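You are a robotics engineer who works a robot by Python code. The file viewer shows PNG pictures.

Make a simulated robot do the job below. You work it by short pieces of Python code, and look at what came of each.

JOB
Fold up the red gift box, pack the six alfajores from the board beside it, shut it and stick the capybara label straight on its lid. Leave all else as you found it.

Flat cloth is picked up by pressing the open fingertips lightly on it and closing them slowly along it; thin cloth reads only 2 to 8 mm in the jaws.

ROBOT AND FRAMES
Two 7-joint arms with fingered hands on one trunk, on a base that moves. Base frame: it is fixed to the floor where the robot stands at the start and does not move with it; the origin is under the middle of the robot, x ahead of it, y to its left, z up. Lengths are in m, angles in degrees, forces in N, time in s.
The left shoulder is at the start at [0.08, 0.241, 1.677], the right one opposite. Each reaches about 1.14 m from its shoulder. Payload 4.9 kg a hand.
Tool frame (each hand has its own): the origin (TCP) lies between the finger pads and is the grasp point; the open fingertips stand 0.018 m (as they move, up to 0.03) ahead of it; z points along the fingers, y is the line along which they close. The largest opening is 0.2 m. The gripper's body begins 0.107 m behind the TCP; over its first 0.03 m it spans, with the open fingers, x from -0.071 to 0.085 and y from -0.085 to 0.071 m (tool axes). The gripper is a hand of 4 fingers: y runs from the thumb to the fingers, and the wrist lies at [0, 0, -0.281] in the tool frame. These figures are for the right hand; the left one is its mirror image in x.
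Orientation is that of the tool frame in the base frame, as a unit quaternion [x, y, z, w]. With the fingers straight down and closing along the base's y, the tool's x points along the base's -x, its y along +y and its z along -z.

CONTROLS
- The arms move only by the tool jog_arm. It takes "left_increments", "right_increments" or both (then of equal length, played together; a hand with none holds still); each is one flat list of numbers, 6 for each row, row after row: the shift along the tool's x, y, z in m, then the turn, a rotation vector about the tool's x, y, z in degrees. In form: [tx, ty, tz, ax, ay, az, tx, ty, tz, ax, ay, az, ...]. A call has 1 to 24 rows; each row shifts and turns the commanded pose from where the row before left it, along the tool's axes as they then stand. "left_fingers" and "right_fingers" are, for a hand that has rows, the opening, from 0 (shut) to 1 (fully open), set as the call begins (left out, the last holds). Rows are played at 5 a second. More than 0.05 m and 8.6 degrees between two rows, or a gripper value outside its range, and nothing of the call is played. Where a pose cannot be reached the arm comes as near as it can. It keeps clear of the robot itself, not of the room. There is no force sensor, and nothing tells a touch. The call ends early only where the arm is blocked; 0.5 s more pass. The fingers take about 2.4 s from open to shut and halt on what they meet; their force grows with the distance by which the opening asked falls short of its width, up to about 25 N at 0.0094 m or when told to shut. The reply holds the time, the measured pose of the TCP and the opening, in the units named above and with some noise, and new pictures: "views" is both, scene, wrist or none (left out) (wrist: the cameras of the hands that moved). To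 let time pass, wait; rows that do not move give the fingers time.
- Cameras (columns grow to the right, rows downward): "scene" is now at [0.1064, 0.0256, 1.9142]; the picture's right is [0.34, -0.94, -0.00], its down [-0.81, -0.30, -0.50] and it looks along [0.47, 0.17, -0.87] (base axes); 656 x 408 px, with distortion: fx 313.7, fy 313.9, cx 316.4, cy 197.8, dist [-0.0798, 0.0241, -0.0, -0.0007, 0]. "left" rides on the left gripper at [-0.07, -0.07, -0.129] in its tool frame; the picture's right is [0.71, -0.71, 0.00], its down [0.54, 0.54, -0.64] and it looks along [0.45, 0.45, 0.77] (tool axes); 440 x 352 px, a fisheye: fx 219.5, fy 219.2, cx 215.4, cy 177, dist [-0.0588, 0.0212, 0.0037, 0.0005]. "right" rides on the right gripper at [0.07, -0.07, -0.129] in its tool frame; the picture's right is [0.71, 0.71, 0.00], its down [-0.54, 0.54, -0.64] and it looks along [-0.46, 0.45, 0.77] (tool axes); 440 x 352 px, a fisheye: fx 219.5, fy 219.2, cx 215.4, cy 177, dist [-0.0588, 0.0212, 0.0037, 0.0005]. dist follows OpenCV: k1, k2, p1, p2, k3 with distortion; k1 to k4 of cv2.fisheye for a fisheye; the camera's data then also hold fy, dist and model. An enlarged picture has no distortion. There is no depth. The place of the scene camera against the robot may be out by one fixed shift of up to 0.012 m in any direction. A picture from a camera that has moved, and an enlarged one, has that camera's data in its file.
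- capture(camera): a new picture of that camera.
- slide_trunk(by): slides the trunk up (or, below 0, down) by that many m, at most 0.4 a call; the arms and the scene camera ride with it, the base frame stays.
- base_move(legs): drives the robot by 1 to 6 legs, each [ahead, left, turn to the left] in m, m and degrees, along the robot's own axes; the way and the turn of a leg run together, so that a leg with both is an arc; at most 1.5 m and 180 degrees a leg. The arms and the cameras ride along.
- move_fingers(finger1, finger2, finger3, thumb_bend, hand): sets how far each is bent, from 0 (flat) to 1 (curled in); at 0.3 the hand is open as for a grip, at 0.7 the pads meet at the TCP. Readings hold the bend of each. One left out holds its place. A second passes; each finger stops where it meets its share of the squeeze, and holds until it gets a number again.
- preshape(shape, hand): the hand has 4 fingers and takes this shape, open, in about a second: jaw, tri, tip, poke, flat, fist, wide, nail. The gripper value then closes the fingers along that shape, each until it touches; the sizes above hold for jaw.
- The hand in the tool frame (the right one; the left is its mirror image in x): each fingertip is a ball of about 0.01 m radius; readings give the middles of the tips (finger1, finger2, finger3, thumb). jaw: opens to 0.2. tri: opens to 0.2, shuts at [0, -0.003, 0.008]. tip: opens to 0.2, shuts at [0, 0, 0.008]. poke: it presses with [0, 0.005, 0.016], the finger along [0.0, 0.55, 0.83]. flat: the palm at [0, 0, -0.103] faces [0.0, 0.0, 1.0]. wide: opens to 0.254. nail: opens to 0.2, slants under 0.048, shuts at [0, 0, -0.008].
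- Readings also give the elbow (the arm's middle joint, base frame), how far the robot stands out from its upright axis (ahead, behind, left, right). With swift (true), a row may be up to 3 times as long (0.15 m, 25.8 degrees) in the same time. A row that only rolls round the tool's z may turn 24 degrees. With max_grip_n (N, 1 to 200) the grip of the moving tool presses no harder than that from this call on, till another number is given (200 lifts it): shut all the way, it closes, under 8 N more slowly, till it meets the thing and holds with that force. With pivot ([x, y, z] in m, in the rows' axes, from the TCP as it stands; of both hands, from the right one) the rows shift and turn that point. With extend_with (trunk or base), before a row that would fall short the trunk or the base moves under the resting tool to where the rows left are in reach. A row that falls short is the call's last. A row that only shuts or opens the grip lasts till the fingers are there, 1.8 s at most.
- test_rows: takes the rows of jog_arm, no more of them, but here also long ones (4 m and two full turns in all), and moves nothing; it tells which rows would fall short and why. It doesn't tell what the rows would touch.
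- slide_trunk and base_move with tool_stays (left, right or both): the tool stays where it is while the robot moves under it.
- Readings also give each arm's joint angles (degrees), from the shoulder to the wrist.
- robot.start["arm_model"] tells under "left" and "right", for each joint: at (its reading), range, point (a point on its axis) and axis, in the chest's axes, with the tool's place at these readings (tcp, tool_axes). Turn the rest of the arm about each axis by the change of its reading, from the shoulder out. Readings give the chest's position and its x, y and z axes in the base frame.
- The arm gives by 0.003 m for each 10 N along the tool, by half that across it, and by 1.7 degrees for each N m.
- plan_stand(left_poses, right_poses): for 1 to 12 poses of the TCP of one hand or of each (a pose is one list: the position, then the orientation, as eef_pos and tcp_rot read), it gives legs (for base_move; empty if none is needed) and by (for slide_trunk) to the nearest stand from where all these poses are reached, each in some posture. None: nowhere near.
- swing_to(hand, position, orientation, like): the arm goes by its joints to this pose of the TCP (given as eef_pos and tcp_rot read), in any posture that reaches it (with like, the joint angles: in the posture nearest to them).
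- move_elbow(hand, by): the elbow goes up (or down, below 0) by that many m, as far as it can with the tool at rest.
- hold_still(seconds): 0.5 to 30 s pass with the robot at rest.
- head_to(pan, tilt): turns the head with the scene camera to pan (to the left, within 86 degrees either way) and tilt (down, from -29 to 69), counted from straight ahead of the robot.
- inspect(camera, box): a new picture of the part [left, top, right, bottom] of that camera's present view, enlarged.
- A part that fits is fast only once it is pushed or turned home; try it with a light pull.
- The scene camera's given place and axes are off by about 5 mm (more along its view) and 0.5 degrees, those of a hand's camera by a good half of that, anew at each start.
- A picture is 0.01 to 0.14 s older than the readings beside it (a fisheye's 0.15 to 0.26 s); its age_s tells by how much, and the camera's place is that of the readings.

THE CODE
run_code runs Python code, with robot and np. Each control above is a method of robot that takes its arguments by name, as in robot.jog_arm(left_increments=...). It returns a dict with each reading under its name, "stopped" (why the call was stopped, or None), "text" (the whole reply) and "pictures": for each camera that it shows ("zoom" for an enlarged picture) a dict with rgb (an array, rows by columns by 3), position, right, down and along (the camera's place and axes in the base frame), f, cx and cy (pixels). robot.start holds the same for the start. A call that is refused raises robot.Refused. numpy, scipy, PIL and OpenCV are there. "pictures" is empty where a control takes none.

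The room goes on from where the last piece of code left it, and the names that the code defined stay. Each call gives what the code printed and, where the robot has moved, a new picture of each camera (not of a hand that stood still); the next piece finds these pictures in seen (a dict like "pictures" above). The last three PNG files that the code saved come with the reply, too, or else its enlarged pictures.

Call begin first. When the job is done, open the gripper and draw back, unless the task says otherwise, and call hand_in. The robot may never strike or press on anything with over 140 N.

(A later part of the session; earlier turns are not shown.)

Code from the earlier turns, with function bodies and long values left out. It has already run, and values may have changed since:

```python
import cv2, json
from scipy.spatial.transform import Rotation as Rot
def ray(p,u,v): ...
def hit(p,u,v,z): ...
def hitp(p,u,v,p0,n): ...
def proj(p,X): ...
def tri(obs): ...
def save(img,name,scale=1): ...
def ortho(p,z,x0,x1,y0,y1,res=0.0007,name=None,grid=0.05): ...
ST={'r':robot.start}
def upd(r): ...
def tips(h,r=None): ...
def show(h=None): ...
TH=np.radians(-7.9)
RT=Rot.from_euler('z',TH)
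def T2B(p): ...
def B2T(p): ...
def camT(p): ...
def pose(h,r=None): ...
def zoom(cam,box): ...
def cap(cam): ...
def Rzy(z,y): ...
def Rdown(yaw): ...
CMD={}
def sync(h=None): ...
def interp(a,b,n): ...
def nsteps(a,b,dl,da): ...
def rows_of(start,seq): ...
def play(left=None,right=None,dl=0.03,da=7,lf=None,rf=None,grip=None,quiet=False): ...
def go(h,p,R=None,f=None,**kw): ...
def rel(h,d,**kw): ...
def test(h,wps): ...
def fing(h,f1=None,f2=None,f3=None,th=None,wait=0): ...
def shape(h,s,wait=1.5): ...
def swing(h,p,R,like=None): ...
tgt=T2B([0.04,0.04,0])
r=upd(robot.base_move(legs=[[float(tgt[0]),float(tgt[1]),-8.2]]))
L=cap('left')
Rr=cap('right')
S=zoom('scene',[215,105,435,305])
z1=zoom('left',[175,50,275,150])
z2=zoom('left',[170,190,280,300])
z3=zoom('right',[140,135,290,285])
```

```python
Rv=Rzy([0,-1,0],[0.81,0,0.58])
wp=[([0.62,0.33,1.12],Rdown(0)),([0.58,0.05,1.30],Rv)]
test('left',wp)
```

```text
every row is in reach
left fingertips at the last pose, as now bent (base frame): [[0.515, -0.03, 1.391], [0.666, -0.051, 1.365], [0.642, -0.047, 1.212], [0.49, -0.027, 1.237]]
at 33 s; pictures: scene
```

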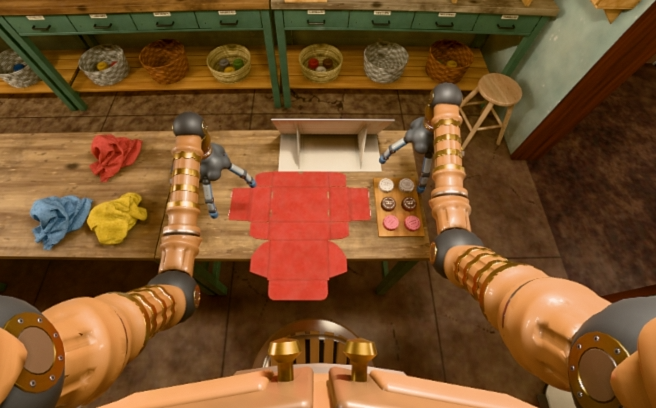

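```python
play(left=wp)
def handview(h,cam='scene',res=0.0005):
    p,R=pose(h); S=cap(cam)
    c=proj(S,p+R.apply([0,0,-0.09]))[0]
    Zp=zoom(cam,[c[0]-95,c[1]-80,c[0]+95,c[1]+80])
    ys=np.arange(-0.16,0.16,res); zs=np.arange(-0.24,0.04,res)
    Zg,Yg=np.meshgrid(zs,ys,indexing='ij')
    P=p+R.apply(np.stack([0*Yg.ravel(),Yg.ravel(),Zg.ravel()],1))
    uv=proj(Zp,P).reshape(Yg.shape+(2,)).astype(np.float32)
    im=cv2.remap(np.ascontiguousarray(Zp['rgb']),uv[...,0],uv[...,1],cv2.INTER_CUBIC)
    for z in np.arange(-0.24,0.04,0.02):
        r_=int(round((z+0.24)/res)); cv2.putText(im,'%.2f'%z,(0,r_+4),0,0.35,(0,255,255),1)
        for y in np.arange(-0.16,0.16,0.02): cv2.circle(im,(int(round((y+0.16)/res)),r_),1,(0,255,255),-1)
    for y in np.arange(-0.12,0.16,0.04): cv2.putText(im,'%.2f'%y,(int(round((y+0.16)/res))-14,10),0,0.35,(0,255,255),1)
    return im
ims=[]
def rec(n):
    r=ST['r']; print(n,r['left_bend'],r['left_finger_gap'],np.array(r['left_fingertips']).round(4).tolist()); ims.append(handview('left'))
fing('left',f1=0.3,f3=0.3,f2=0.5,th=0.3,wait=1);rec('.5/.3')
fing('left',f2=0.68,th=0.1,wait=1);rec('.68/.1')
fing('left',f2=1.0,th=0.6,wait=2);rec('1/.6')
shape('left','poke',3);rec('poke')
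shape('left','flat',3);rec('flat')
shape('left','nail',3); go('left',CMD['left'][0],f=0.15,quiet=True); upd(robot.hold_still(seconds=2)); rec('nail .03')
save(np.hstack(ims[0:2]),'a.png');save(np.hstack(ims[2:4]),'b.png');save(np.hstack(ims[4:6]),'c.png')
```

```text
left at [0.579  0.0507 1.3006] err [-0.001   0.0007  0.0006] 0.3 deg
.5/.3 [0.3, 0.49, 0.3, 0.31] 0.1403 [[-0.1104, -0.0001, 0.0082], [-0.0004, 0.0608, 0.0087], [0.1093, -0.0002, 0.0076], [0.0008, -0.11, 0.0082]]
.68/.1 [0.3, 0.68, 0.3, 0.1] 0.1626 [[-0.1104, -0.0001, 0.0082], [0.0001, 0.0152, 0.0074], [0.1093, -0.0002, 0.0076], [-0.0003, -0.138, -0.0103]]
1/.6 [0.3, 0.97, 0.3, 0.61] 0.0978 [[-0.1104, -0.0001, 0.0082], [0.0003, -0.027, -0.0504], [0.1093, -0.0002, 0.0076], [0.0007, -0.026, -0.0007]]
poke [0.75, 0.75, 0.75, 0.81] 0.0 [[-0.0336, 0.0002, -0.0391], [0.0008, 0.0332, -0.0378], [0.0345, 0.0003, -0.038], [0.0003, 0.0005, 0.0079]]
flat [0.57, 0.56, 0.57, 0.77] 0.1953 [[-0.0317, 0.005, 0.0194], [0.001, 0.0355, 0.0192], [0.0322, 0.0039, 0.0187], [0.0004, 0.0268, -0.0102]]
nail .03 [0.0, 0.7, 0.0, 0.59] 0.0298 [[-0.1464, 0.0007, -0.0132], [0.0007, 0.0249, -0.008], [0.1454, 0.0, -0.0127], [-0.0002, -0.0252, -0.0071]]
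at 65 s; pictures: scene, left, a.png, b.png, c.png
```

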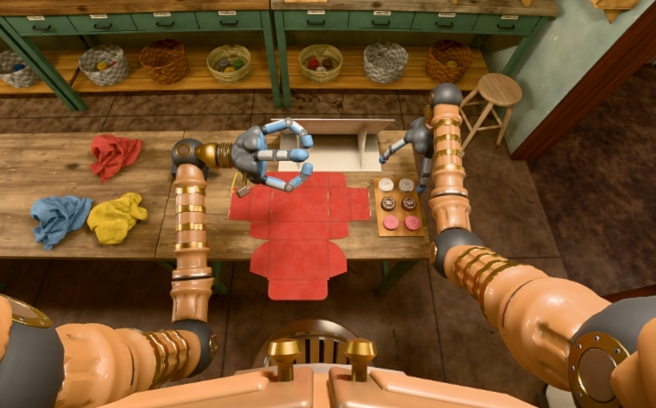

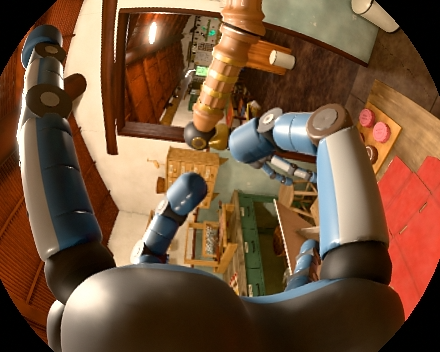

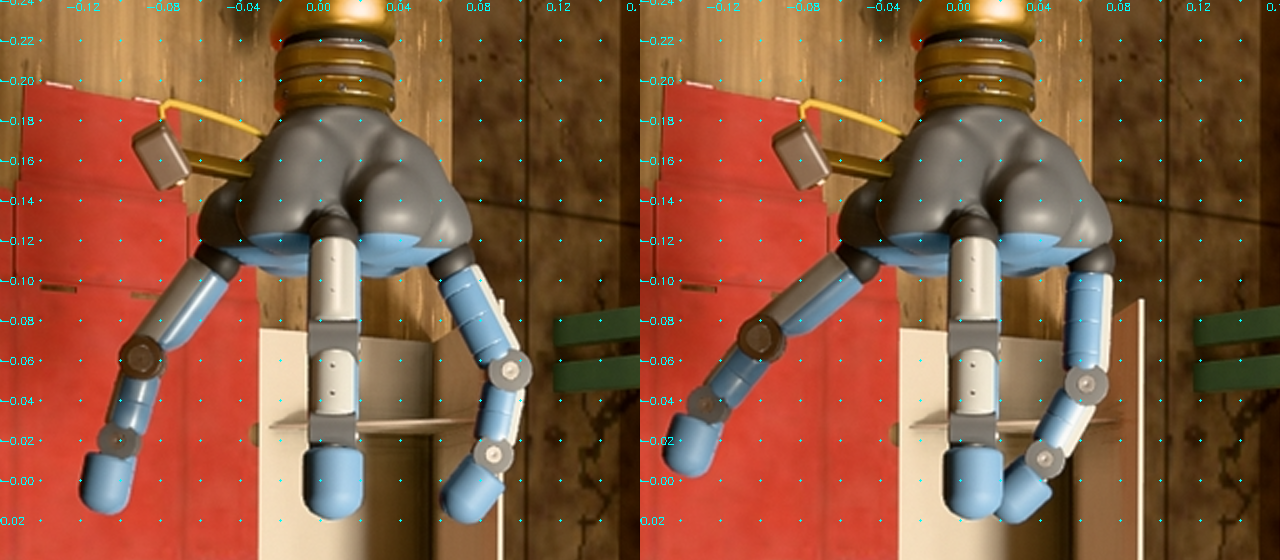

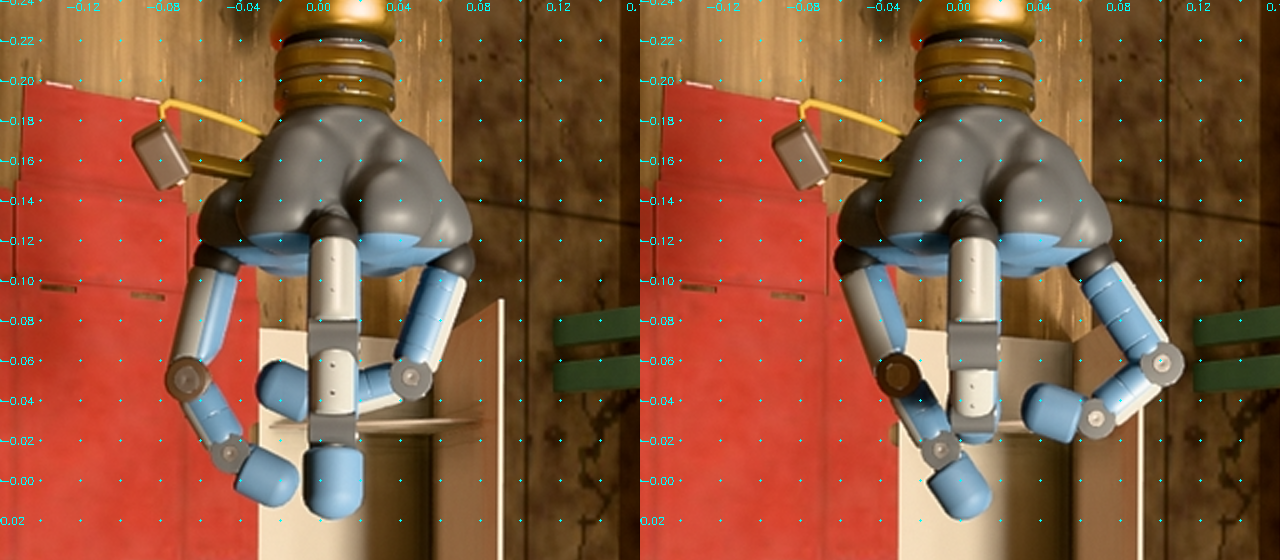

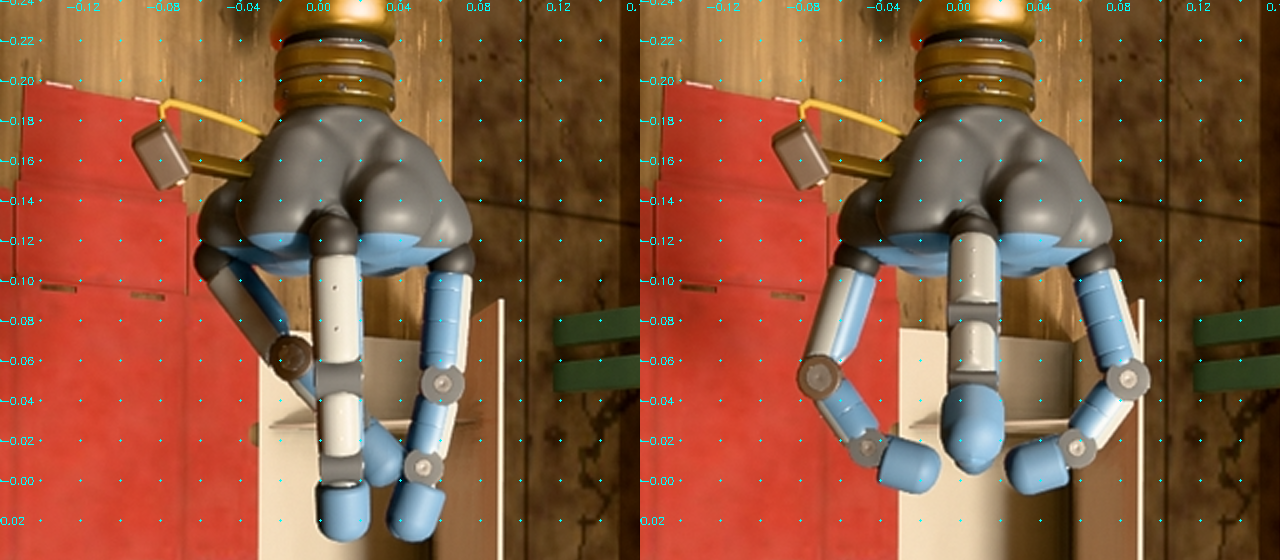

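```python
shape('left','poke',0)
play(left=[([0.55,0.40,1.10],Rdown(-90))])
fing('right',.52,.52,.52,.52,wait=1)
print(ST['r']['right_fingertips'])
play(right=[([0.72,-0.1,1.0],Rdown(70)),([0.71,0.09,0.90],Rdown(45)),([0.71,0.09,0.852],Rdown(45))])
def probe(h,n,step=0.001,thr=0.0012,d=(0,0,-1)):
    d=np.array(d,float)
    t0=np.array(ST['r'][h+'_fingertips']); e0=(pose(h)[0]-CMD[h][0])@d
    for i in range(n):
        rel(h,d*step,quiet=True)
        e=(pose(h)[0]-CMD[h][0])@d-e0; dt=np.array(ST['r'][h+'_fingertips'])-t0
        print('cmd',CMD[h][0],'lag %.4f'%(-e),'tips z',tips(h)[:,2],'dtip',np.linalg.norm(dt,axis=1).round(4))
        if -e>thr or np.linalg.norm(dt,axis=1).max()>0.003: break
probe('right',18)
```

```text
left at [0.5469 0.3979 1.1019] err [-0.0031 -0.0021  0.0019] 0.3 deg
[[0.0547, -0.0003, 0.0076], [-0.0005, 0.0558, 0.0094], [-0.0553, -0.0001, 0.009], [-0.0001, -0.0546, 0.008]]
right at [0.7079 0.0891 0.855 ] err [-0.0021 -0.0009  0.003 ] 0.3 deg
cmd [0.71  0.09  0.851] lag -0.0003 tips z [0.846  0.8446 0.8458 0.8454] dtip [0. 0. 0. 0.]
cmd [0.71 0.09 0.85] lag -0.0012 tips z [0.8441 0.8427 0.8439 0.8435] dtip [0. 0. 0. 0.]
cmd [0.71  0.09  0.849] lag -0.0005 tips z [0.8438 0.8424 0.8436 0.8432] dtip [0. 0. 0. 0.]
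cmd [0.71  0.09  0.848] lag -0.0018 tips z [0.8415 0.8401 0.8413 0.8409] dtip [0. 0. 0. 0.]
cmd [0.71  0.09  0.847] lag -0.0014 tips z [0.841  0.8394 0.8406 0.8404] dtip [0. 0. 0. 0.]
cmd [0.71  0.09  0.846] lag -0.0014 tips z [0.8399 0.8385 0.8397 0.8393] dtip [0. 0. 0. 0.]
cmd [0.71  0.09  0.845] lag -0.0023 tips z [0.838  0.8366 0.8378 0.8374] dtip [0. 0. 0. 0.]
cmd [0.71  0.09  0.844] lag -0.0017 tips z [0.8377 0.8361 0.8373 0.8371] dtip [0. 0. 0. 0.]
cmd [0.71  0.09  0.843] lag -0.0012 tips z [0.8371 0.8357 0.8369 0.8365] dtip [0. 0. 0. 0.]
cmd [0.71  0.09  0.842] lag -0.0015 tips z [0.8358 0.8344 0.8356 0.8352] dtip [0. 0. 0. 0.]
cmd [0.71  0.09  0.841] lag -0.0018 tips z [0.8346 0.8335 0.8353 0.834 ] dtip [0.0008 0.0025 0.0023 0.    ]
cmd [0.71 0.09 0.84] lag -0.0001 tips z [0.835  0.8343 0.8348 0.8346] dtip [0.0015 0.001  0.0008 0.    ]
cmd [0.71  0.09  0.839] lag 0.0005 tips z [0.8344 0.835  0.8345 0.8337] dtip [0.0014 0.0018 0.002  0.0018]
cmd [0.71  0.09  0.838] lag 0.0005 tips z [0.8343 0.8338 0.8339 0.8326] dtip [0.0009 0.0026 0.0004 0.0018]
cmd [0.71  0.09  0.837] lag 0.0015 tips z [0.8336 0.833  0.8328 0.8338] dtip [0.0019 0.0012 0.0017 0.001 ]
at 88 s; pictures: scene, right, left
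```

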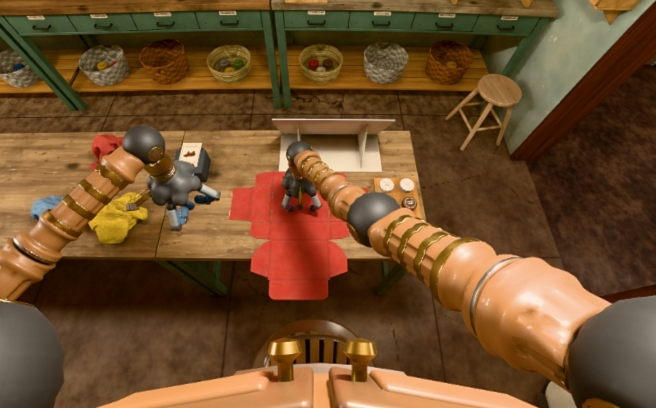

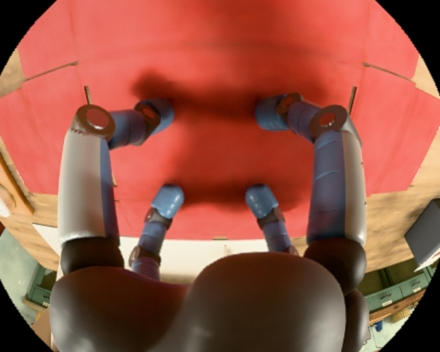

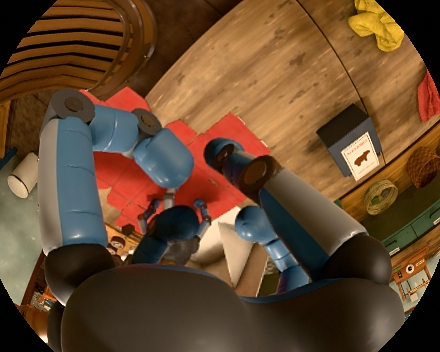

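```python
rel('left',[0,0.0,0.0],quiet=True)
zl=zoom('left',[305,90,405,190]); zs=zoom('scene',[160,125,240,195])
save(zl['rgb'],'a.png',2); save(zs['rgb'],'b.png',1.5)
print(ST['r']['chest position'])
```

```text
[0.0512, 0.0342, 1.6771]
at 88 s; pictures: scene, a.png, b.png
```

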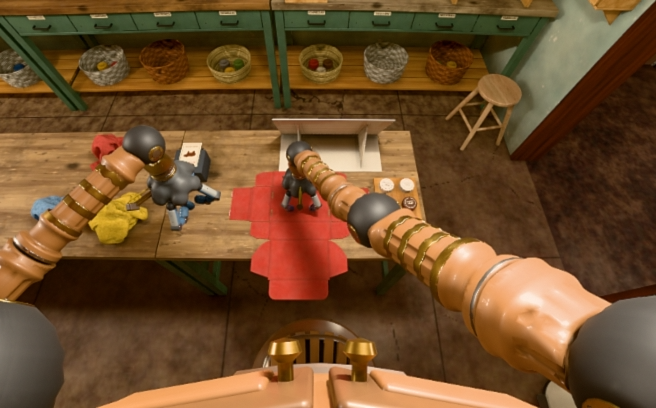

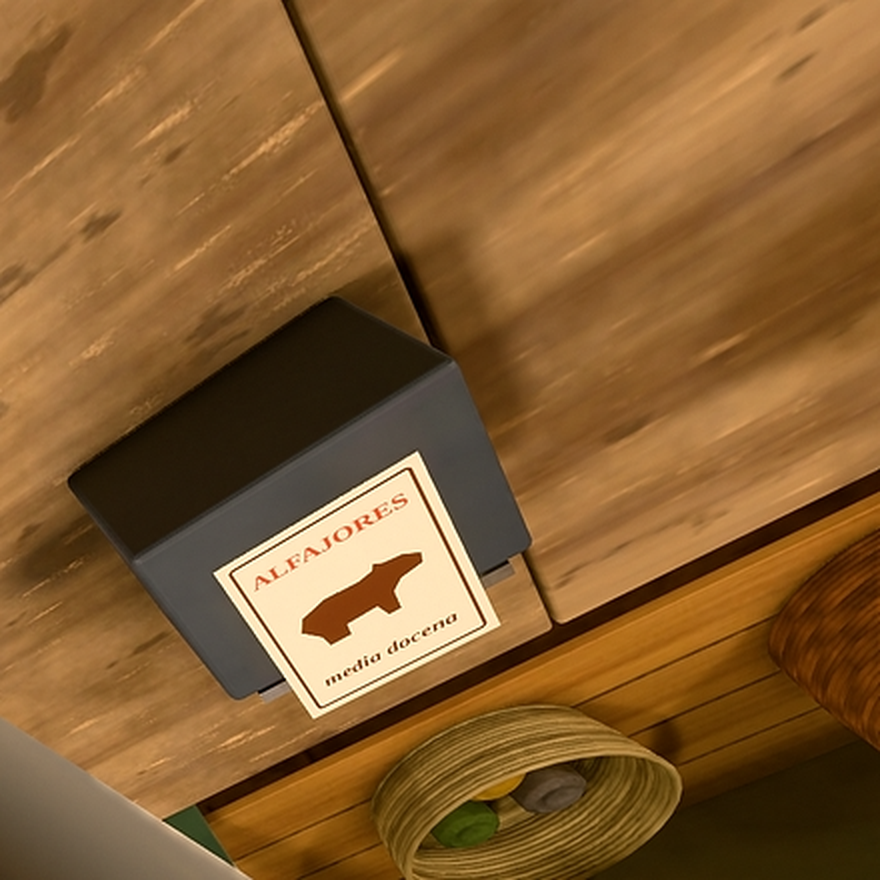

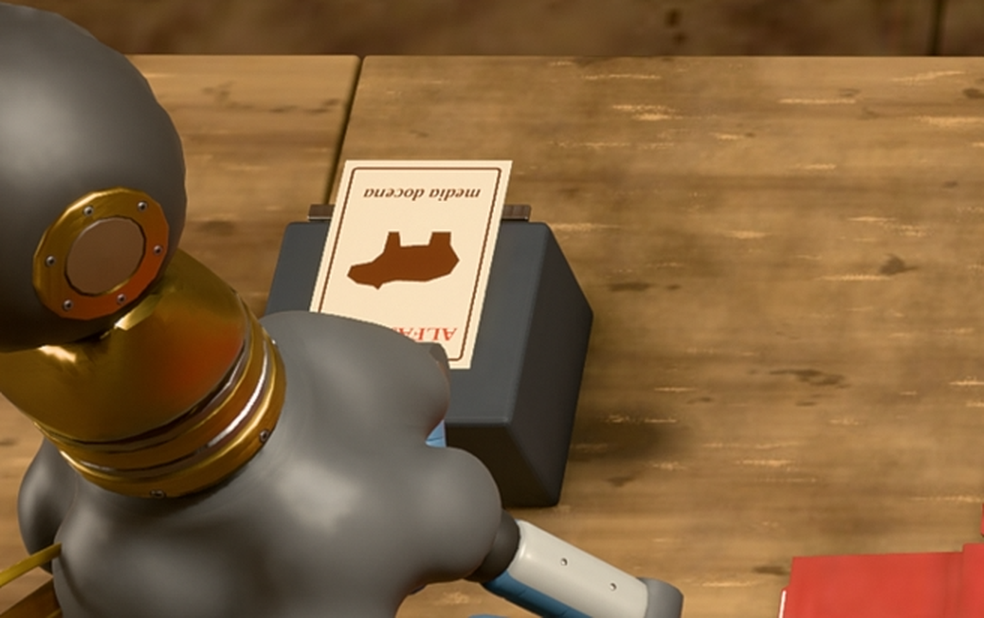

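```python
for k,(p,q) in {'lab far L':((345,160),(500,626)),'lab far R':((513,161),(312,719)),'lab near R':((470,369),(213,571)),'blk near R top':((510,424),(133,560)),'blk near R bot':((558,505),(68,482)),'blk far R top':((548,223),(233,698)),'blk far L top':((288,223),(531,546))}.items():
    print(k,*tri([(zs,p[0]/1.5,p[1]/1.5),(zl,q[0]/2,q[1]/2)]))
```

```text
lab far L [0.9413 0.5819 0.8923] [0.0045, 0.0045]
lab far R [0.9388 0.5028 0.894 ] [0.0044, 0.0044]
lab near R [0.8215 0.5026 0.8944] [0.0043, 0.0043]
blk near R top [0.793  0.4807 0.8936] [0.0039, 0.0039]
blk near R bot [0.79   0.4798 0.8285] [0.0037, 0.0037]
blk far R top [0.9047 0.4817 0.8902] [0.0052, 0.0052]
blk far L top [0.9079 0.6032 0.8885] [0.0043, 0.0043]
at 88 s; pictures: none, as the robot has not moved
```

```python
shape('left','nail',2)
go('left',[0.68,0.385,0.93],Rdown(-90),f=0.15); upd(robot.hold_still(seconds=1.5))
fing('left',f2=0.0,wait=1.5)
print(ST['r']['left_fingertips'])
go('left',[0.70,0.375,0.845])
print(tips('left'))
zl=zoom('left',[110,100,260,250]); save(zl['rgb'],'a.png',2)
```

```text
left at [0.6786 0.3867 0.9336] err [-0.0014  0.0017  0.0036] 0.3 deg
[[-0.1461, 0.0003, -0.0131], [0.0001, 0.1223, -0.0033], [0.1462, 0.0002, -0.0131], [-0.0001, -0.0243, -0.0079]]
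left at [0.7    0.3748 0.8453] err [ 0.     -0.0002  0.0003] 0.2 deg
[[0.554  0.3748 0.8587]
 [0.7006 0.2373 0.8553]
 [0.8463 0.3743 0.8581]
 [0.7    0.3991 0.8531]]
at 100 s; pictures: scene, left, a.png
```

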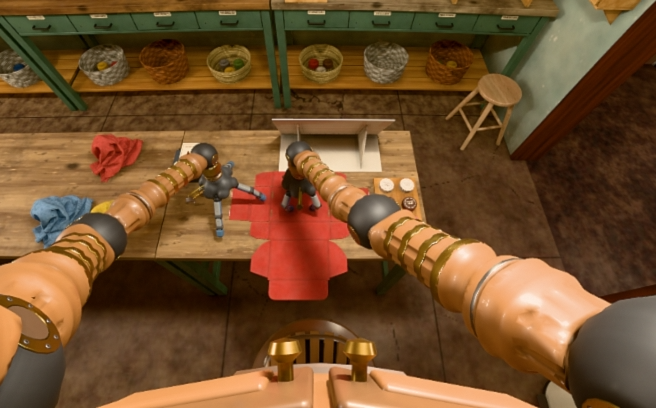

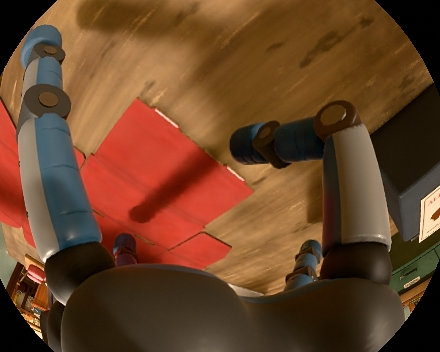

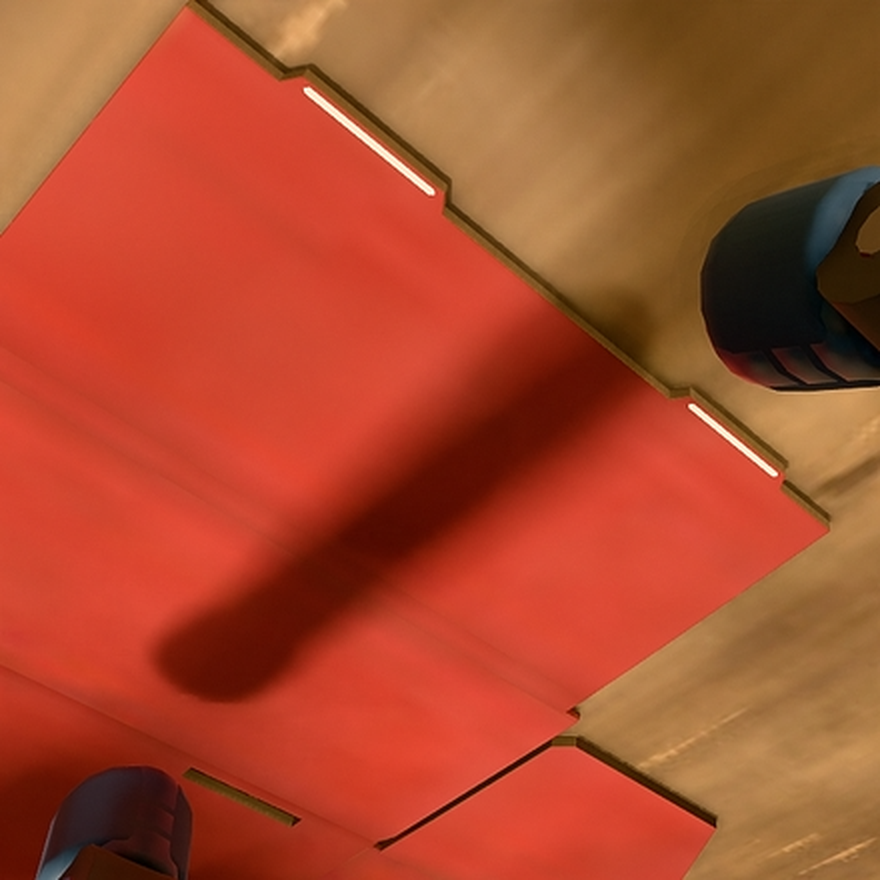

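```python
a=np.radians(3)
go('left',[0.70,0.370,0.833],Rzy([0,-np.sin(a),-np.cos(a)],[0,-1,0]))
probe('left',14,thr=0.0012)
```

```text
left at [0.6999 0.3705 0.8331] err [-0.0001  0.0005  0.0001] 0.3 deg
cmd [0.7   0.37  0.832] lag 0.0005 tips z [0.8449 0.8497 0.8465 0.8392] dtip [0. 0. 0. 0.]
cmd [0.7   0.37  0.831] lag 0.0021 tips z [0.8455 0.8503 0.8471 0.8398] dtip [0. 0. 0. 0.]
at 102 s; pictures: scene, left
```

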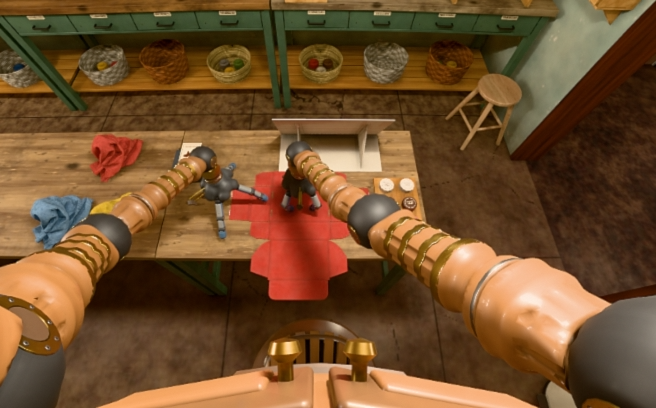

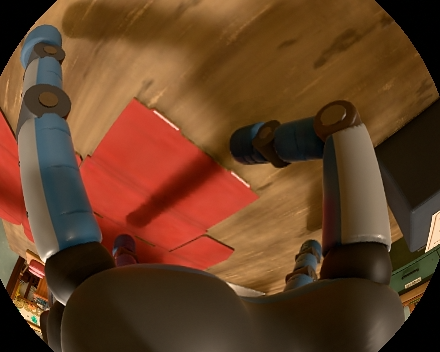

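```python
def probe(h,n,step=0.001,thr=0.004,dthr=0.0012,d=(0,0,-1)):
    d=np.array(d,float)
    t0=np.array(ST['r'][h+'_fingertips'])
    for i in range(n):
        rel(h,d*step,quiet=True)
        e=(pose(h)[0]-CMD[h][0])@d; dt=np.array(ST['r'][h+'_fingertips'])-t0
        print('cmd',CMD[h][0],'lag %.4f'%(-e),'tips z',tips(h)[:,2],'dtip',np.linalg.norm(dt,axis=1).round(4))
        if -e>thr or np.linalg.norm(dt,axis=1).max()>dthr: break
probe('left',9)
zl=zoom('left',[190,110,280,200]); save(zl['rgb'],'a.png',2)
```

```text
cmd [0.7  0.37 0.83] lag 0.0014 tips z [0.8437 0.8485 0.8453 0.838 ] dtip [0. 0. 0. 0.]
cmd [0.7   0.37  0.829] lag 0.0023 tips z [0.8436 0.8484 0.8452 0.8379] dtip [0. 0. 0. 0.]
cmd [0.7   0.37  0.828] lag 0.0017 tips z [0.842  0.8468 0.8436 0.8363] dtip [0. 0. 0. 0.]
cmd [0.7   0.37  0.827] lag 0.0026 tips z [0.8419 0.8467 0.8435 0.8362] dtip [0. 0. 0. 0.]
cmd [0.7   0.37  0.826] lag 0.0019 tips z [0.8402 0.845  0.8418 0.8345] dtip [0. 0. 0. 0.]
cmd [0.7   0.37  0.825] lag 0.0008 tips z [0.8381 0.8429 0.8397 0.8324] dtip [0. 0. 0. 0.]
cmd [0.7   0.37  0.824] lag 0.0019 tips z [0.8382 0.843  0.8398 0.8325] dtip [0. 0. 0. 0.]
cmd [0.7   0.37  0.823] lag 0.0016 tips z [0.8369 0.8417 0.8385 0.8312] dtip [0. 0. 0. 0.]
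cmd [0.7   0.37  0.822] lag 0.0022 tips z [0.8365 0.8413 0.8381 0.8308] dtip [0. 0. 0. 0.]
at 106 s; pictures: scene, left, a.png
```

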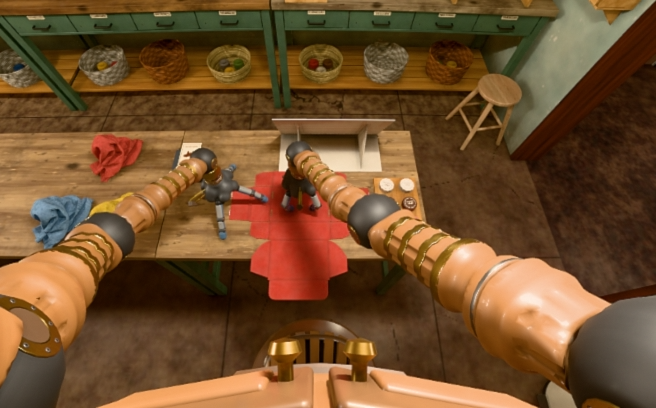

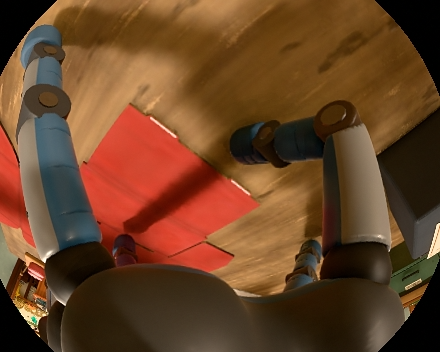

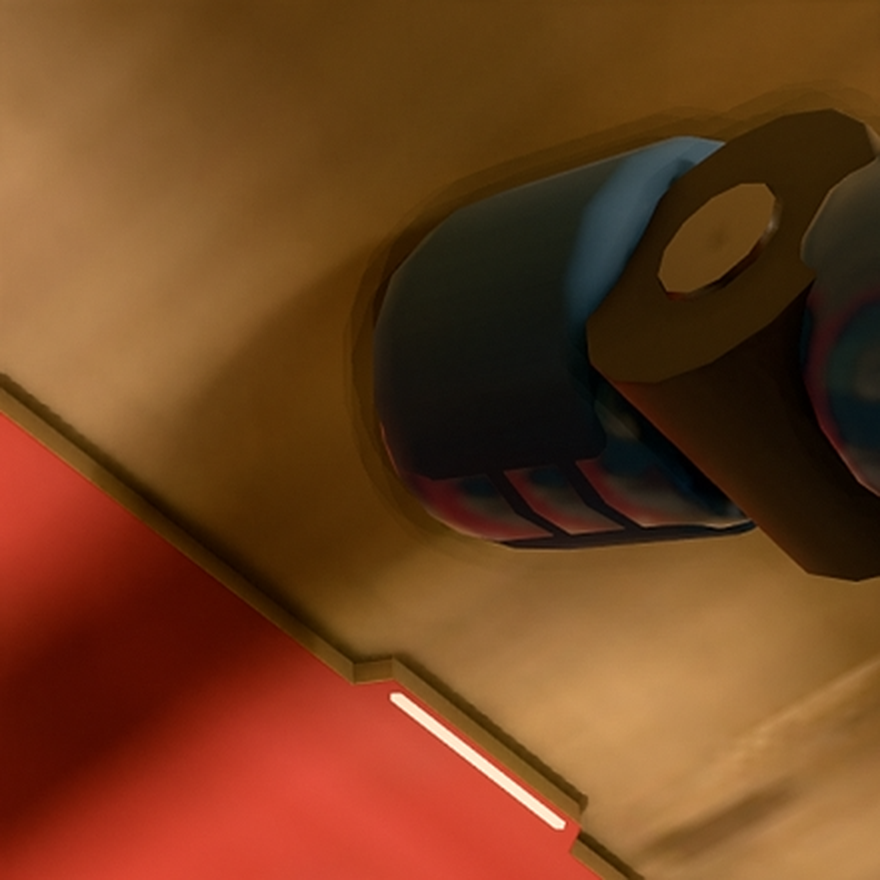

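```python
probe('left',5)
```

```text
cmd [0.7   0.37  0.821] lag 0.0028 tips z [0.8361 0.8407 0.8377 0.8319] dtip [0.     0.     0.     0.0017]
at 107 s; pictures: scene
```

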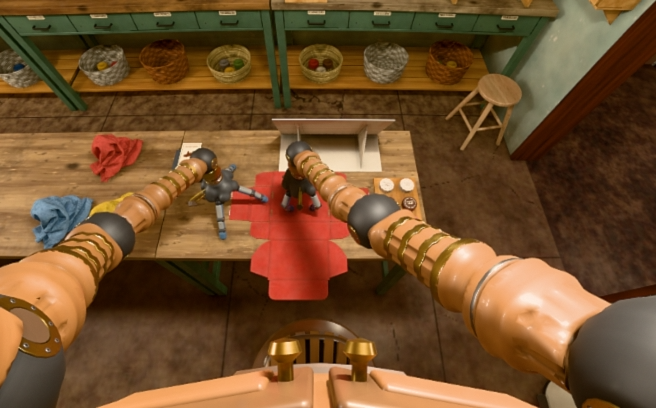

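```python
ims=[]
for i in range(4):
    rel('left',[0,-0.008,0],dl=0.002,quiet=True)
    print(tips('left')[3],ST['r']['left_fingertips'][3])
    ims.append(zoom('left',[150,90,300,240])['rgb'])
save(np.vstack([np.hstack(ims[:2]),np.hstack(ims[2:])]),'a.png')
```

```text
[0.699  0.3877 0.8312] [0.0, -0.0241, -0.0087]
[0.698  0.3795 0.8324] [-0.0007, -0.0255, -0.0089]
[0.6974 0.3707 0.8308] [-0.0005, -0.025, -0.0078]
[0.6987 0.3659 0.8314] [0.0004, -0.026, -0.008]
at 111 s; pictures: scene, left, a.png
```

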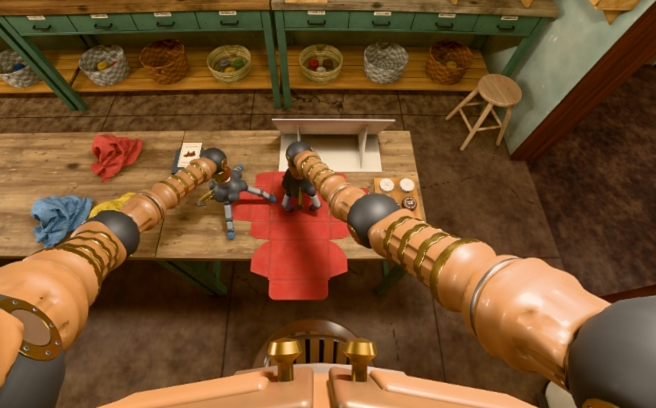

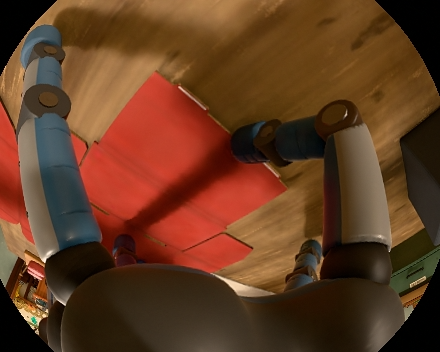

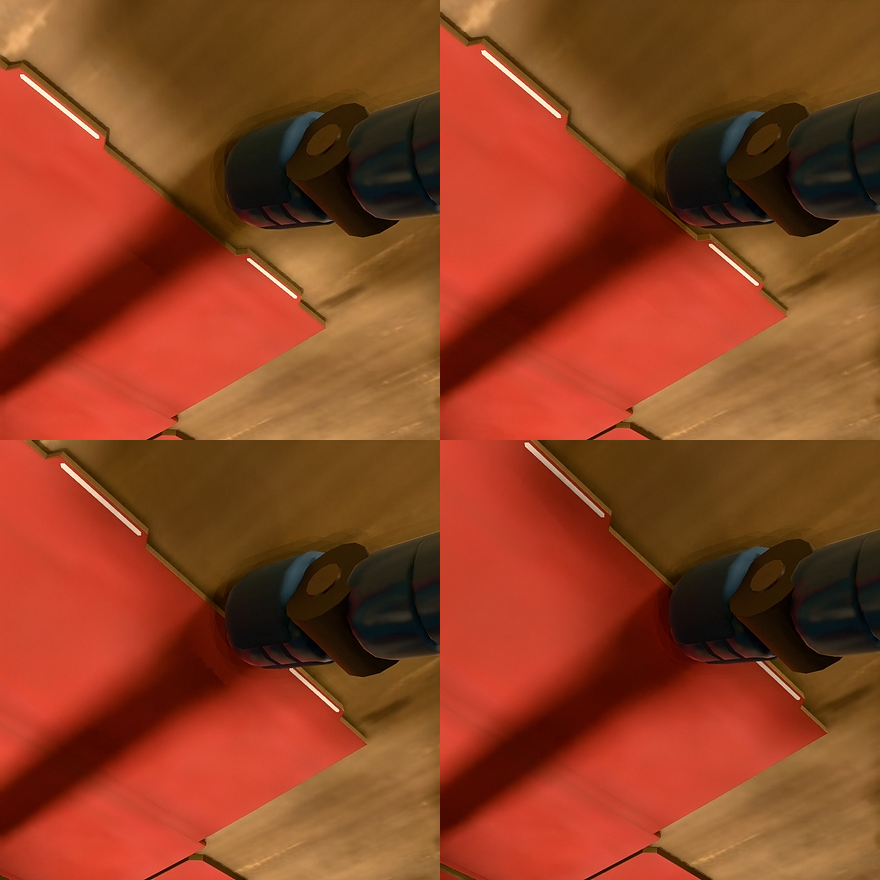

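```python
ims=[]
for i in range(2):
    rel('left',[0,0,0.008],dl=0.002,quiet=True)
    print(tips('left')[3],ST['r']['left_fingertips'][3])
    ims.append(zoom('left',[150,90,300,240])['rgb'])
save(np.hstack(ims),'a.png')
```

```text
[0.6998 0.3658 0.8381] [0.0002, -0.0265, -0.0072]
[0.7002 0.3648 0.8451] [0.0, -0.0264, -0.0068]
at 113 s; pictures: scene, left, a.png
```

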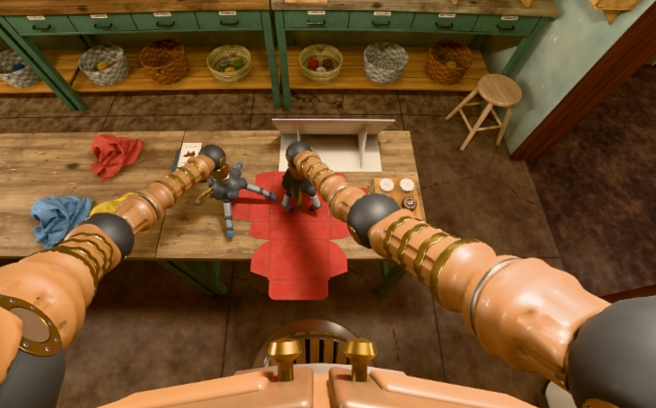

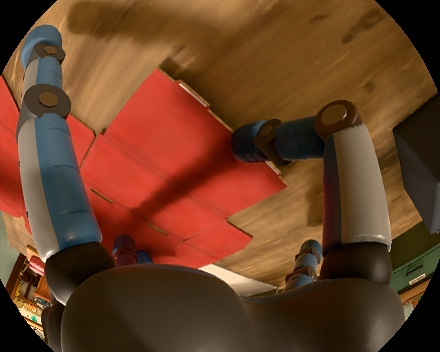

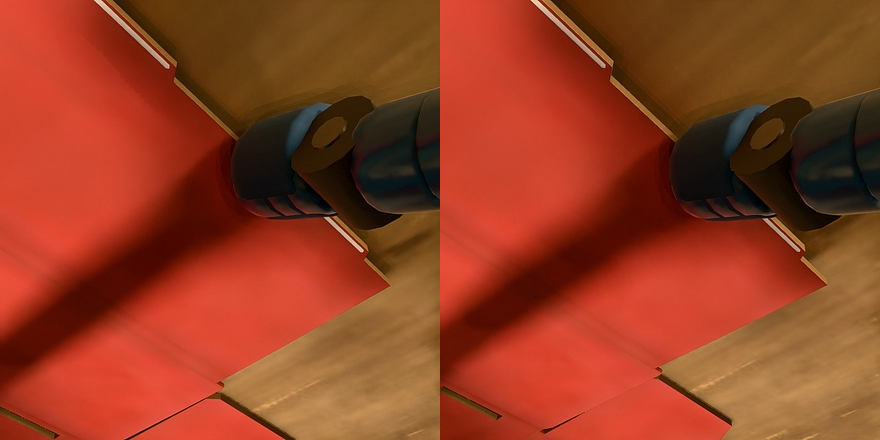

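```python
p0,R0=CMD['left']; t0=np.array([0.70,0.362,0.8460]); off=p0-t0
H=np.array([0.70,0.212,0.823]); d=t0-H; Rr_=np.hypot(d[1],d[2]); a0=np.arctan2(d[2],d[1])
ims=[]
for a in np.radians([14,20,26,32]):
    go('left',H+np.array([0,Rr_*np.cos(a),Rr_*np.sin(a)])+off,dl=0.004,quiet=True)
    print(tips('left')[3],ST['r']['left_fingertips'][3])
    ims.append(zoom('left',[110,50,330,270])['rgb'])
save(np.vstack([np.hstack(ims[:2]),np.hstack(ims[2:])]),'a.png')
S=zoom('scene',[205,150,335,250])
save(S['rgb'],'b.png',1.5)
```

```text
[0.6984 0.36   0.8615] [-0.0002, -0.0249, -0.0082]
[0.7007 0.3551 0.8741] [-0.0002, -0.0249, -0.0082]
[0.699  0.3503 0.8904] [-0.0002, -0.0249, -0.0082]
[0.6991 0.3429 0.9034] [-0.0002, -0.0249, -0.0082]
at 118 s; pictures: scene, left, a.png, b.png
```

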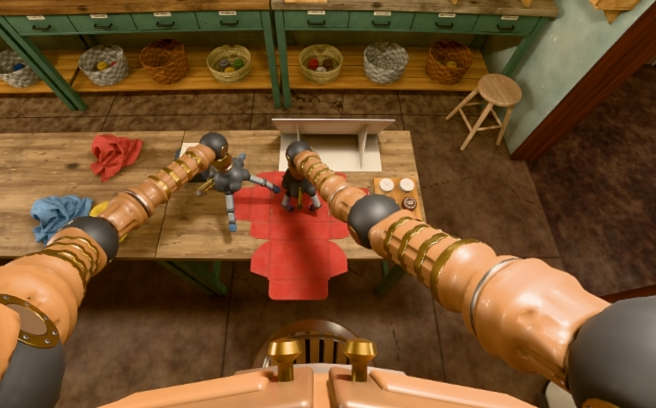

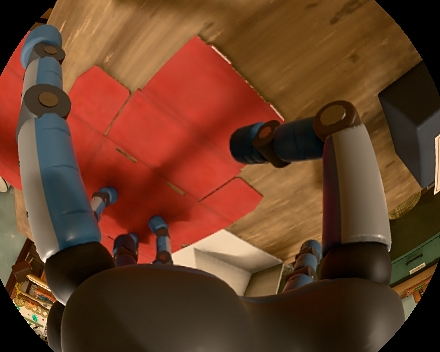

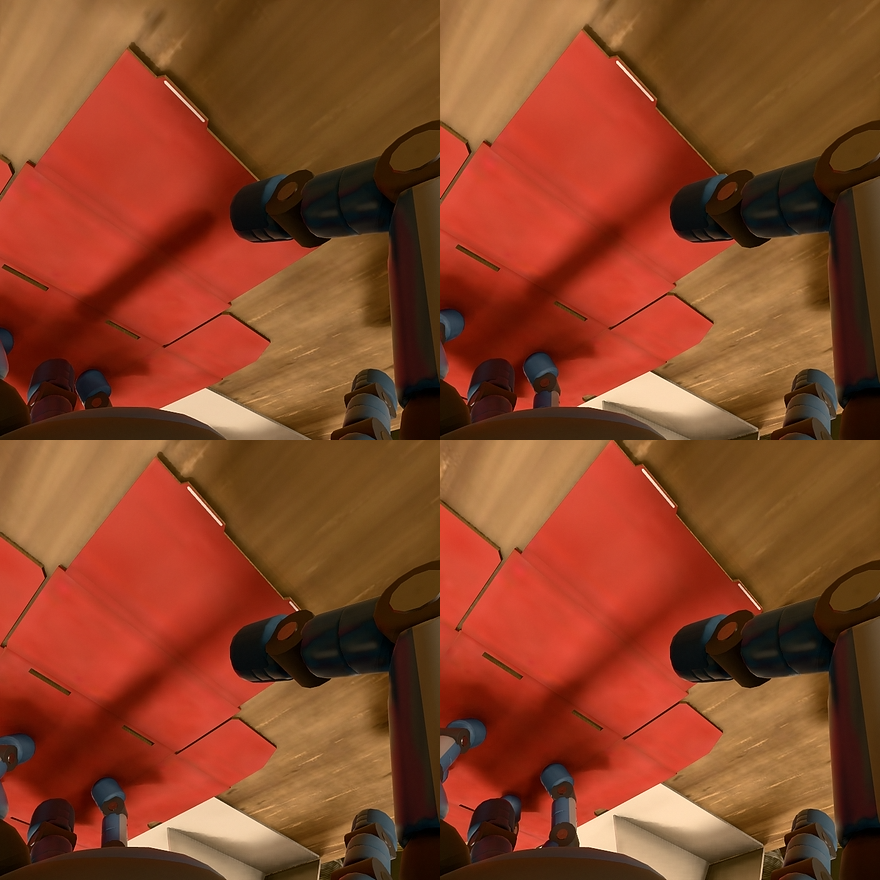

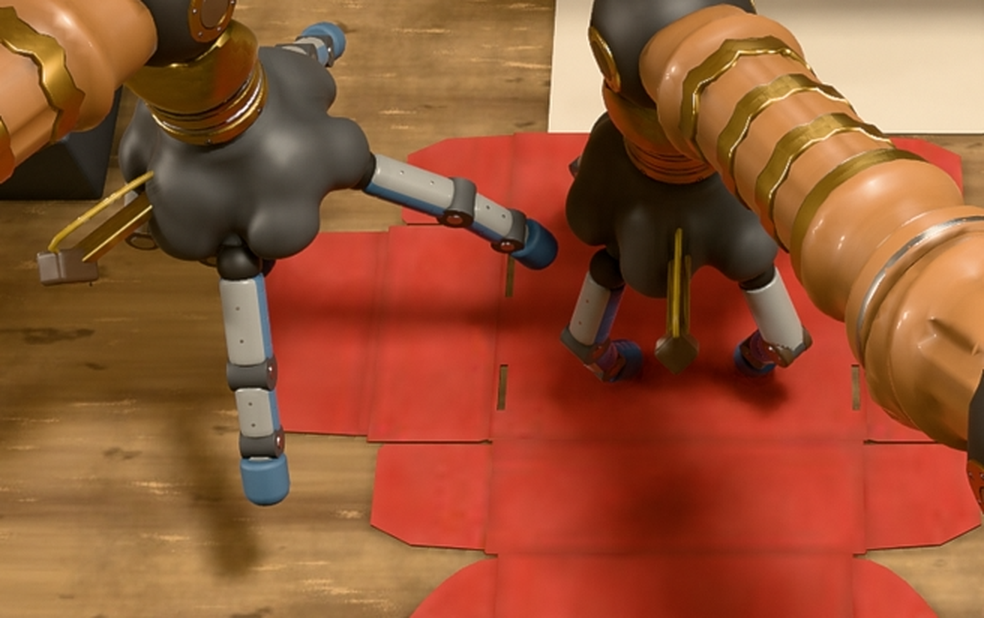

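```python
FT={ # tip(r,z): mid, dist
 (0.146,-0.013):((0.110,-0.078),(0.136,-0.040)),
 (0.139,-0.010):((0.106,-0.072),(0.131,-0.038)),(0.110,0.008):((0.095,-0.061),(0.107,-0.020)),(0.061,0.0085):((0.087,-0.056),(0.079,-0.014)),
 (0.035,0.008):((0.070,-0.050),(0.055,-0.011)),(0.015,0.0075):((0.056,-0.049),(0.035,-0.011)),(-0.01,-0.0106):((0.048,-0.05),(0.017,-0.02)),(-0.027,-0.052):((0.038,-0.052),(-0.002,-0.04)),
 (0.033,-0.038):((0.094,-0.058),(0.061,-0.031)),(0.0,0.008):((0.038,-0.053),(0.017,-0.016)),(0.034,0.019):((0.054,-0.049),(0.045,-0.007)),(0.025,-0.008):((0.077,-0.051),(0.052,-0.016))}
FK=np.array(list(FT.keys())); FV=np.array([np.ravel(v) for v in FT.values()])
def fdirs(h):
    s=1 if h=='right' else -1
    return np.array([[s,0,0],[0,1,0],[-s,0,0],[0,-1,0]],float)
def hand_local(h,tp=None):
    tp=np.array(ST['r'][h+'_fingertips'] if tp is None else tp); P=[];Rd=[];N=[]
    for i,d in enumerate(fdirs(h)):
        t=np.array([tp[i]@d,tp[i][2]]); w=1/(np.linalg.norm(FK-t,axis=1)+1e-4)**3; w/=w.sum(); v=w@FV; dt=t-w@FK
        js=[np.array([0.057,-0.112]),v[:2]+dt*0.4,v[2:]+dt*0.8,t]
        for a,b in zip(js[:-1],js[1:]):
            for s in np.linspace(0,1,5)[1:]:
                q=a+(b-a)*s; P.append(d*q[0]+[0,0,q[1]]); Rd.append(0.0115); N.append(['f1','f2','f3','th'][i])
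    for an in np.radians(np.arange(0,360,30)):
        for z in (-0.122,-0.145): P.append([0.05*np.cos(an),0.05*np.sin(an),z]); Rd.append(0.02); N.append('palm')
    P.append([0,0,-0.13]);Rd.append(0.027);N.append('palm')
    for z in (-0.18,-0.21,-0.24): P.append([0,0,z]);Rd.append(0.036);N.append('wrist')
    P.append([0,0,-0.281]);Rd.append(0.055);N.append('wrist')
    s=1 if h=='right' else -1
    for q in ([0.07*s,-0.07,-0.135],[0.078*s,-0.078,-0.15],[0.055*s,-0.055,-0.16]): P.append(q);Rd.append(0.016);N.append('cam')
    return np.array(P,float),np.array(Rd),N
def hand_world(h,pr=None,tp=None):
    p,R=pr or CMD[h]; P,Rd,N=hand_local(h,tp); return np.array(p)+R.apply(P),Rd,N
OBS={'table':([0.478,-0.38,0.77],[1.07,2,0.822]),'block':([0.785,0.475,0.8],[0.945,0.605,0.896]),'board':([0.56,-0.367,0.8],[0.815,-0.193,0.853]),
     'jigback':([1.035,-0.235,0.8],[1.05,0.195,1.0])}
for i in range(6):
    for nm,v in (('rampL',0.108),('rampR',-0.147)):
        OBS[nm+str(i)]=([0.86+0.03*i,v-0.004,0.8],[0.89+0.03*i,v+0.004,0.825+0.025*(i+1)])
def clear(h,pr=None,tp=None,other=None,otp=None,lim=0.012,skip=()):
    P,Rd,N=hand_world(h,pr,tp); out={}
    for k,(lo,hi) in OBS.items():
        if k in skip: continue
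        q=np.maximum(np.array(lo)-P,P-np.array(hi)); d=np.linalg.norm(np.maximum(q,0),axis=1)+np.minimum(q.max(1),0)-Rd
        for n in set(N):
            m=min(d[i] for i in range(len(N)) if N[i]==n)
            if m<lim: out[k+':'+n]=round(float(m),3)
    o='left' if h=='right' else 'right'
    Q,Qd,QN=hand_world(o,other,otp); D=np.linalg.norm(P[:,None]-Q[None],axis=2)-Rd[:,None]-Qd[None]
    i,j=np.unravel_index(D.argmin(),D.shape)
    if D.min()<0.03: out['hand:%s-%s'%(N[i],QN[j])]=round(float(D.min()),3)
    return out
def Rtilt(yaw,tilt,toward=None):
    """fingers down, tool y at yaw; tool z leaned by tilt toward the azimuth 'toward' (default: the thumb's side)"""
    a=np.radians(yaw+180 if toward is None else toward); d=np.array([np.cos(a),np.sin(a),0])
    return Rot.from_rotvec(np.cross([0,0,-1],d)*np.radians(tilt))*Rdown(yaw)
def at(h,i,tip,R,tl=None):
    tl=np.array(ST['r'][h+'_fingertips'][i]) if tl is None else np.array(tl)
    return (np.array(tip,float)-R.apply(tl),R)
go('left',[0.62,0.45,1.0],Rdown(-90))
shape('left','poke',2); fing('left',th=0.2,wait=1.5); fing('left',f2=1.0,wait=1.5)
print(ST['r']['left_fingertips'])
# right hand: move to hold the lid
rel('right',[0,0,0.03]); fing('right',.64,.64,.64,.64,wait=0.5); print(ST['r']['right_fingertips'])
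Rl=Rtilt(150,25)
def arc(H,e,Rr,ang,off=0.012):
    a=np.radians(ang); e=np.array(e,float); z=np.array([0,0,1.])
    return np.array(H)+Rr*(np.cos(a)*e+np.sin(a)*z)+off*(np.sin(a)*e-np.cos(a)*z)
path=[[0.44,0.31,0.90],[0.44,0.31,0.803],[0.45,0.252,0.803]]+[arc([0.45,0.205,0.823],[0,1,0],0.045,a) for a in range(0,131,10)]
wps=[at('left',3,t,Rl) for t in path]
for w in wps: print(w[0],clear('left',w,other=(np.array([0.515,0.06,0.838]),Rdown(45))))
test('left',[([0.5,0.45,1.0],Rdown(0)),([0.45,0.45,1.0],Rdown(90))]+wps)
```

```text
left at [0.6161 0.4495 1.0025] err [-0.0039 -0.0005  0.0025] 0.4 deg
[[-0.0335, -0.0001, -0.0389], [0.0003, -0.0125, -0.0409], [0.0351, -0.0003, -0.0397], [0.0004, -0.1335, -0.0036]]
right at [0.7087 0.0887 0.868 ] err [-0.0013 -0.0013  0.001 ] 0.3 deg
[[0.0255, 0.0001, 0.0072], [0.0002, 0.0242, 0.0086], [-0.0253, 0.0001, 0.0079], [-0.0002, -0.0249, 0.0084]]
[0.3412 0.3674 0.8469] {}
[0.3412 0.3674 0.7499] {}
[0.3512 0.3094 0.7499] {}
[0.3512 0.3074 0.7579] {}
[0.3512 0.3088 0.7659] {}
[0.3512 0.3088 0.774 ] {}
[0.3512 0.3074 0.782 ] {}
[0.3512 0.3046 0.7897] {}
[0.3512 0.3005 0.7967] {}
[0.3512 0.2953 0.8029] {}
[0.3512 0.2891 0.8081] {}
[0.3512 0.282  0.8122] {}
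[0.3512 0.2744 0.8149] {}
[0.3512 0.2664 0.8163] {}
[0.3512 0.2583 0.8163] {}
[0.3512 0.2503 0.8149] {}
[0.3512 0.2427 0.8121] {}
every row is in reach
left fingertips at the last pose, as now bent (base frame): [[0.389, 0.229, 0.848], [0.38, 0.192, 0.877], [0.346, 0.174, 0.848], [0.47, 0.122, 0.866]]
at 133 s; pictures: scene, right, left
```

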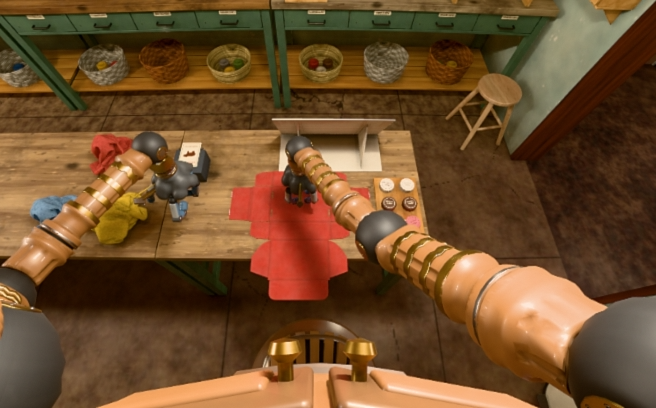

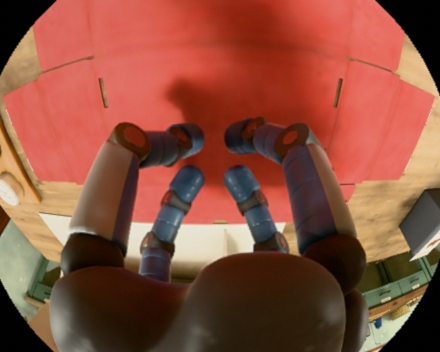

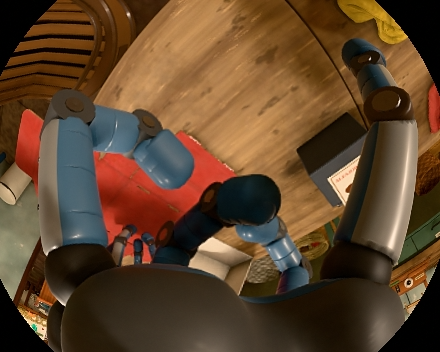

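```python
go('right',[0.62,0.10,0.93],Rdown(45)); fing('right',.3,.3,.3,.3,wait=1)
Rr=cap('right')
zr=zoom('right',[90,20,350,280])
ortho(zr,0.8235,0.42,0.88,-0.12,0.32,res=0.0005,name='a.png')
S=zoom('scene',[215,160,385,310])
ortho(S,0.8235,0.32,0.88,-0.2,0.4,res=0.0006,name='b.png');
```

```text
right at [0.6184 0.0986 0.9317] err [-0.0016 -0.0014  0.0017] 0.3 deg
at 136 s; pictures: scene, right, a.png, b.png
```

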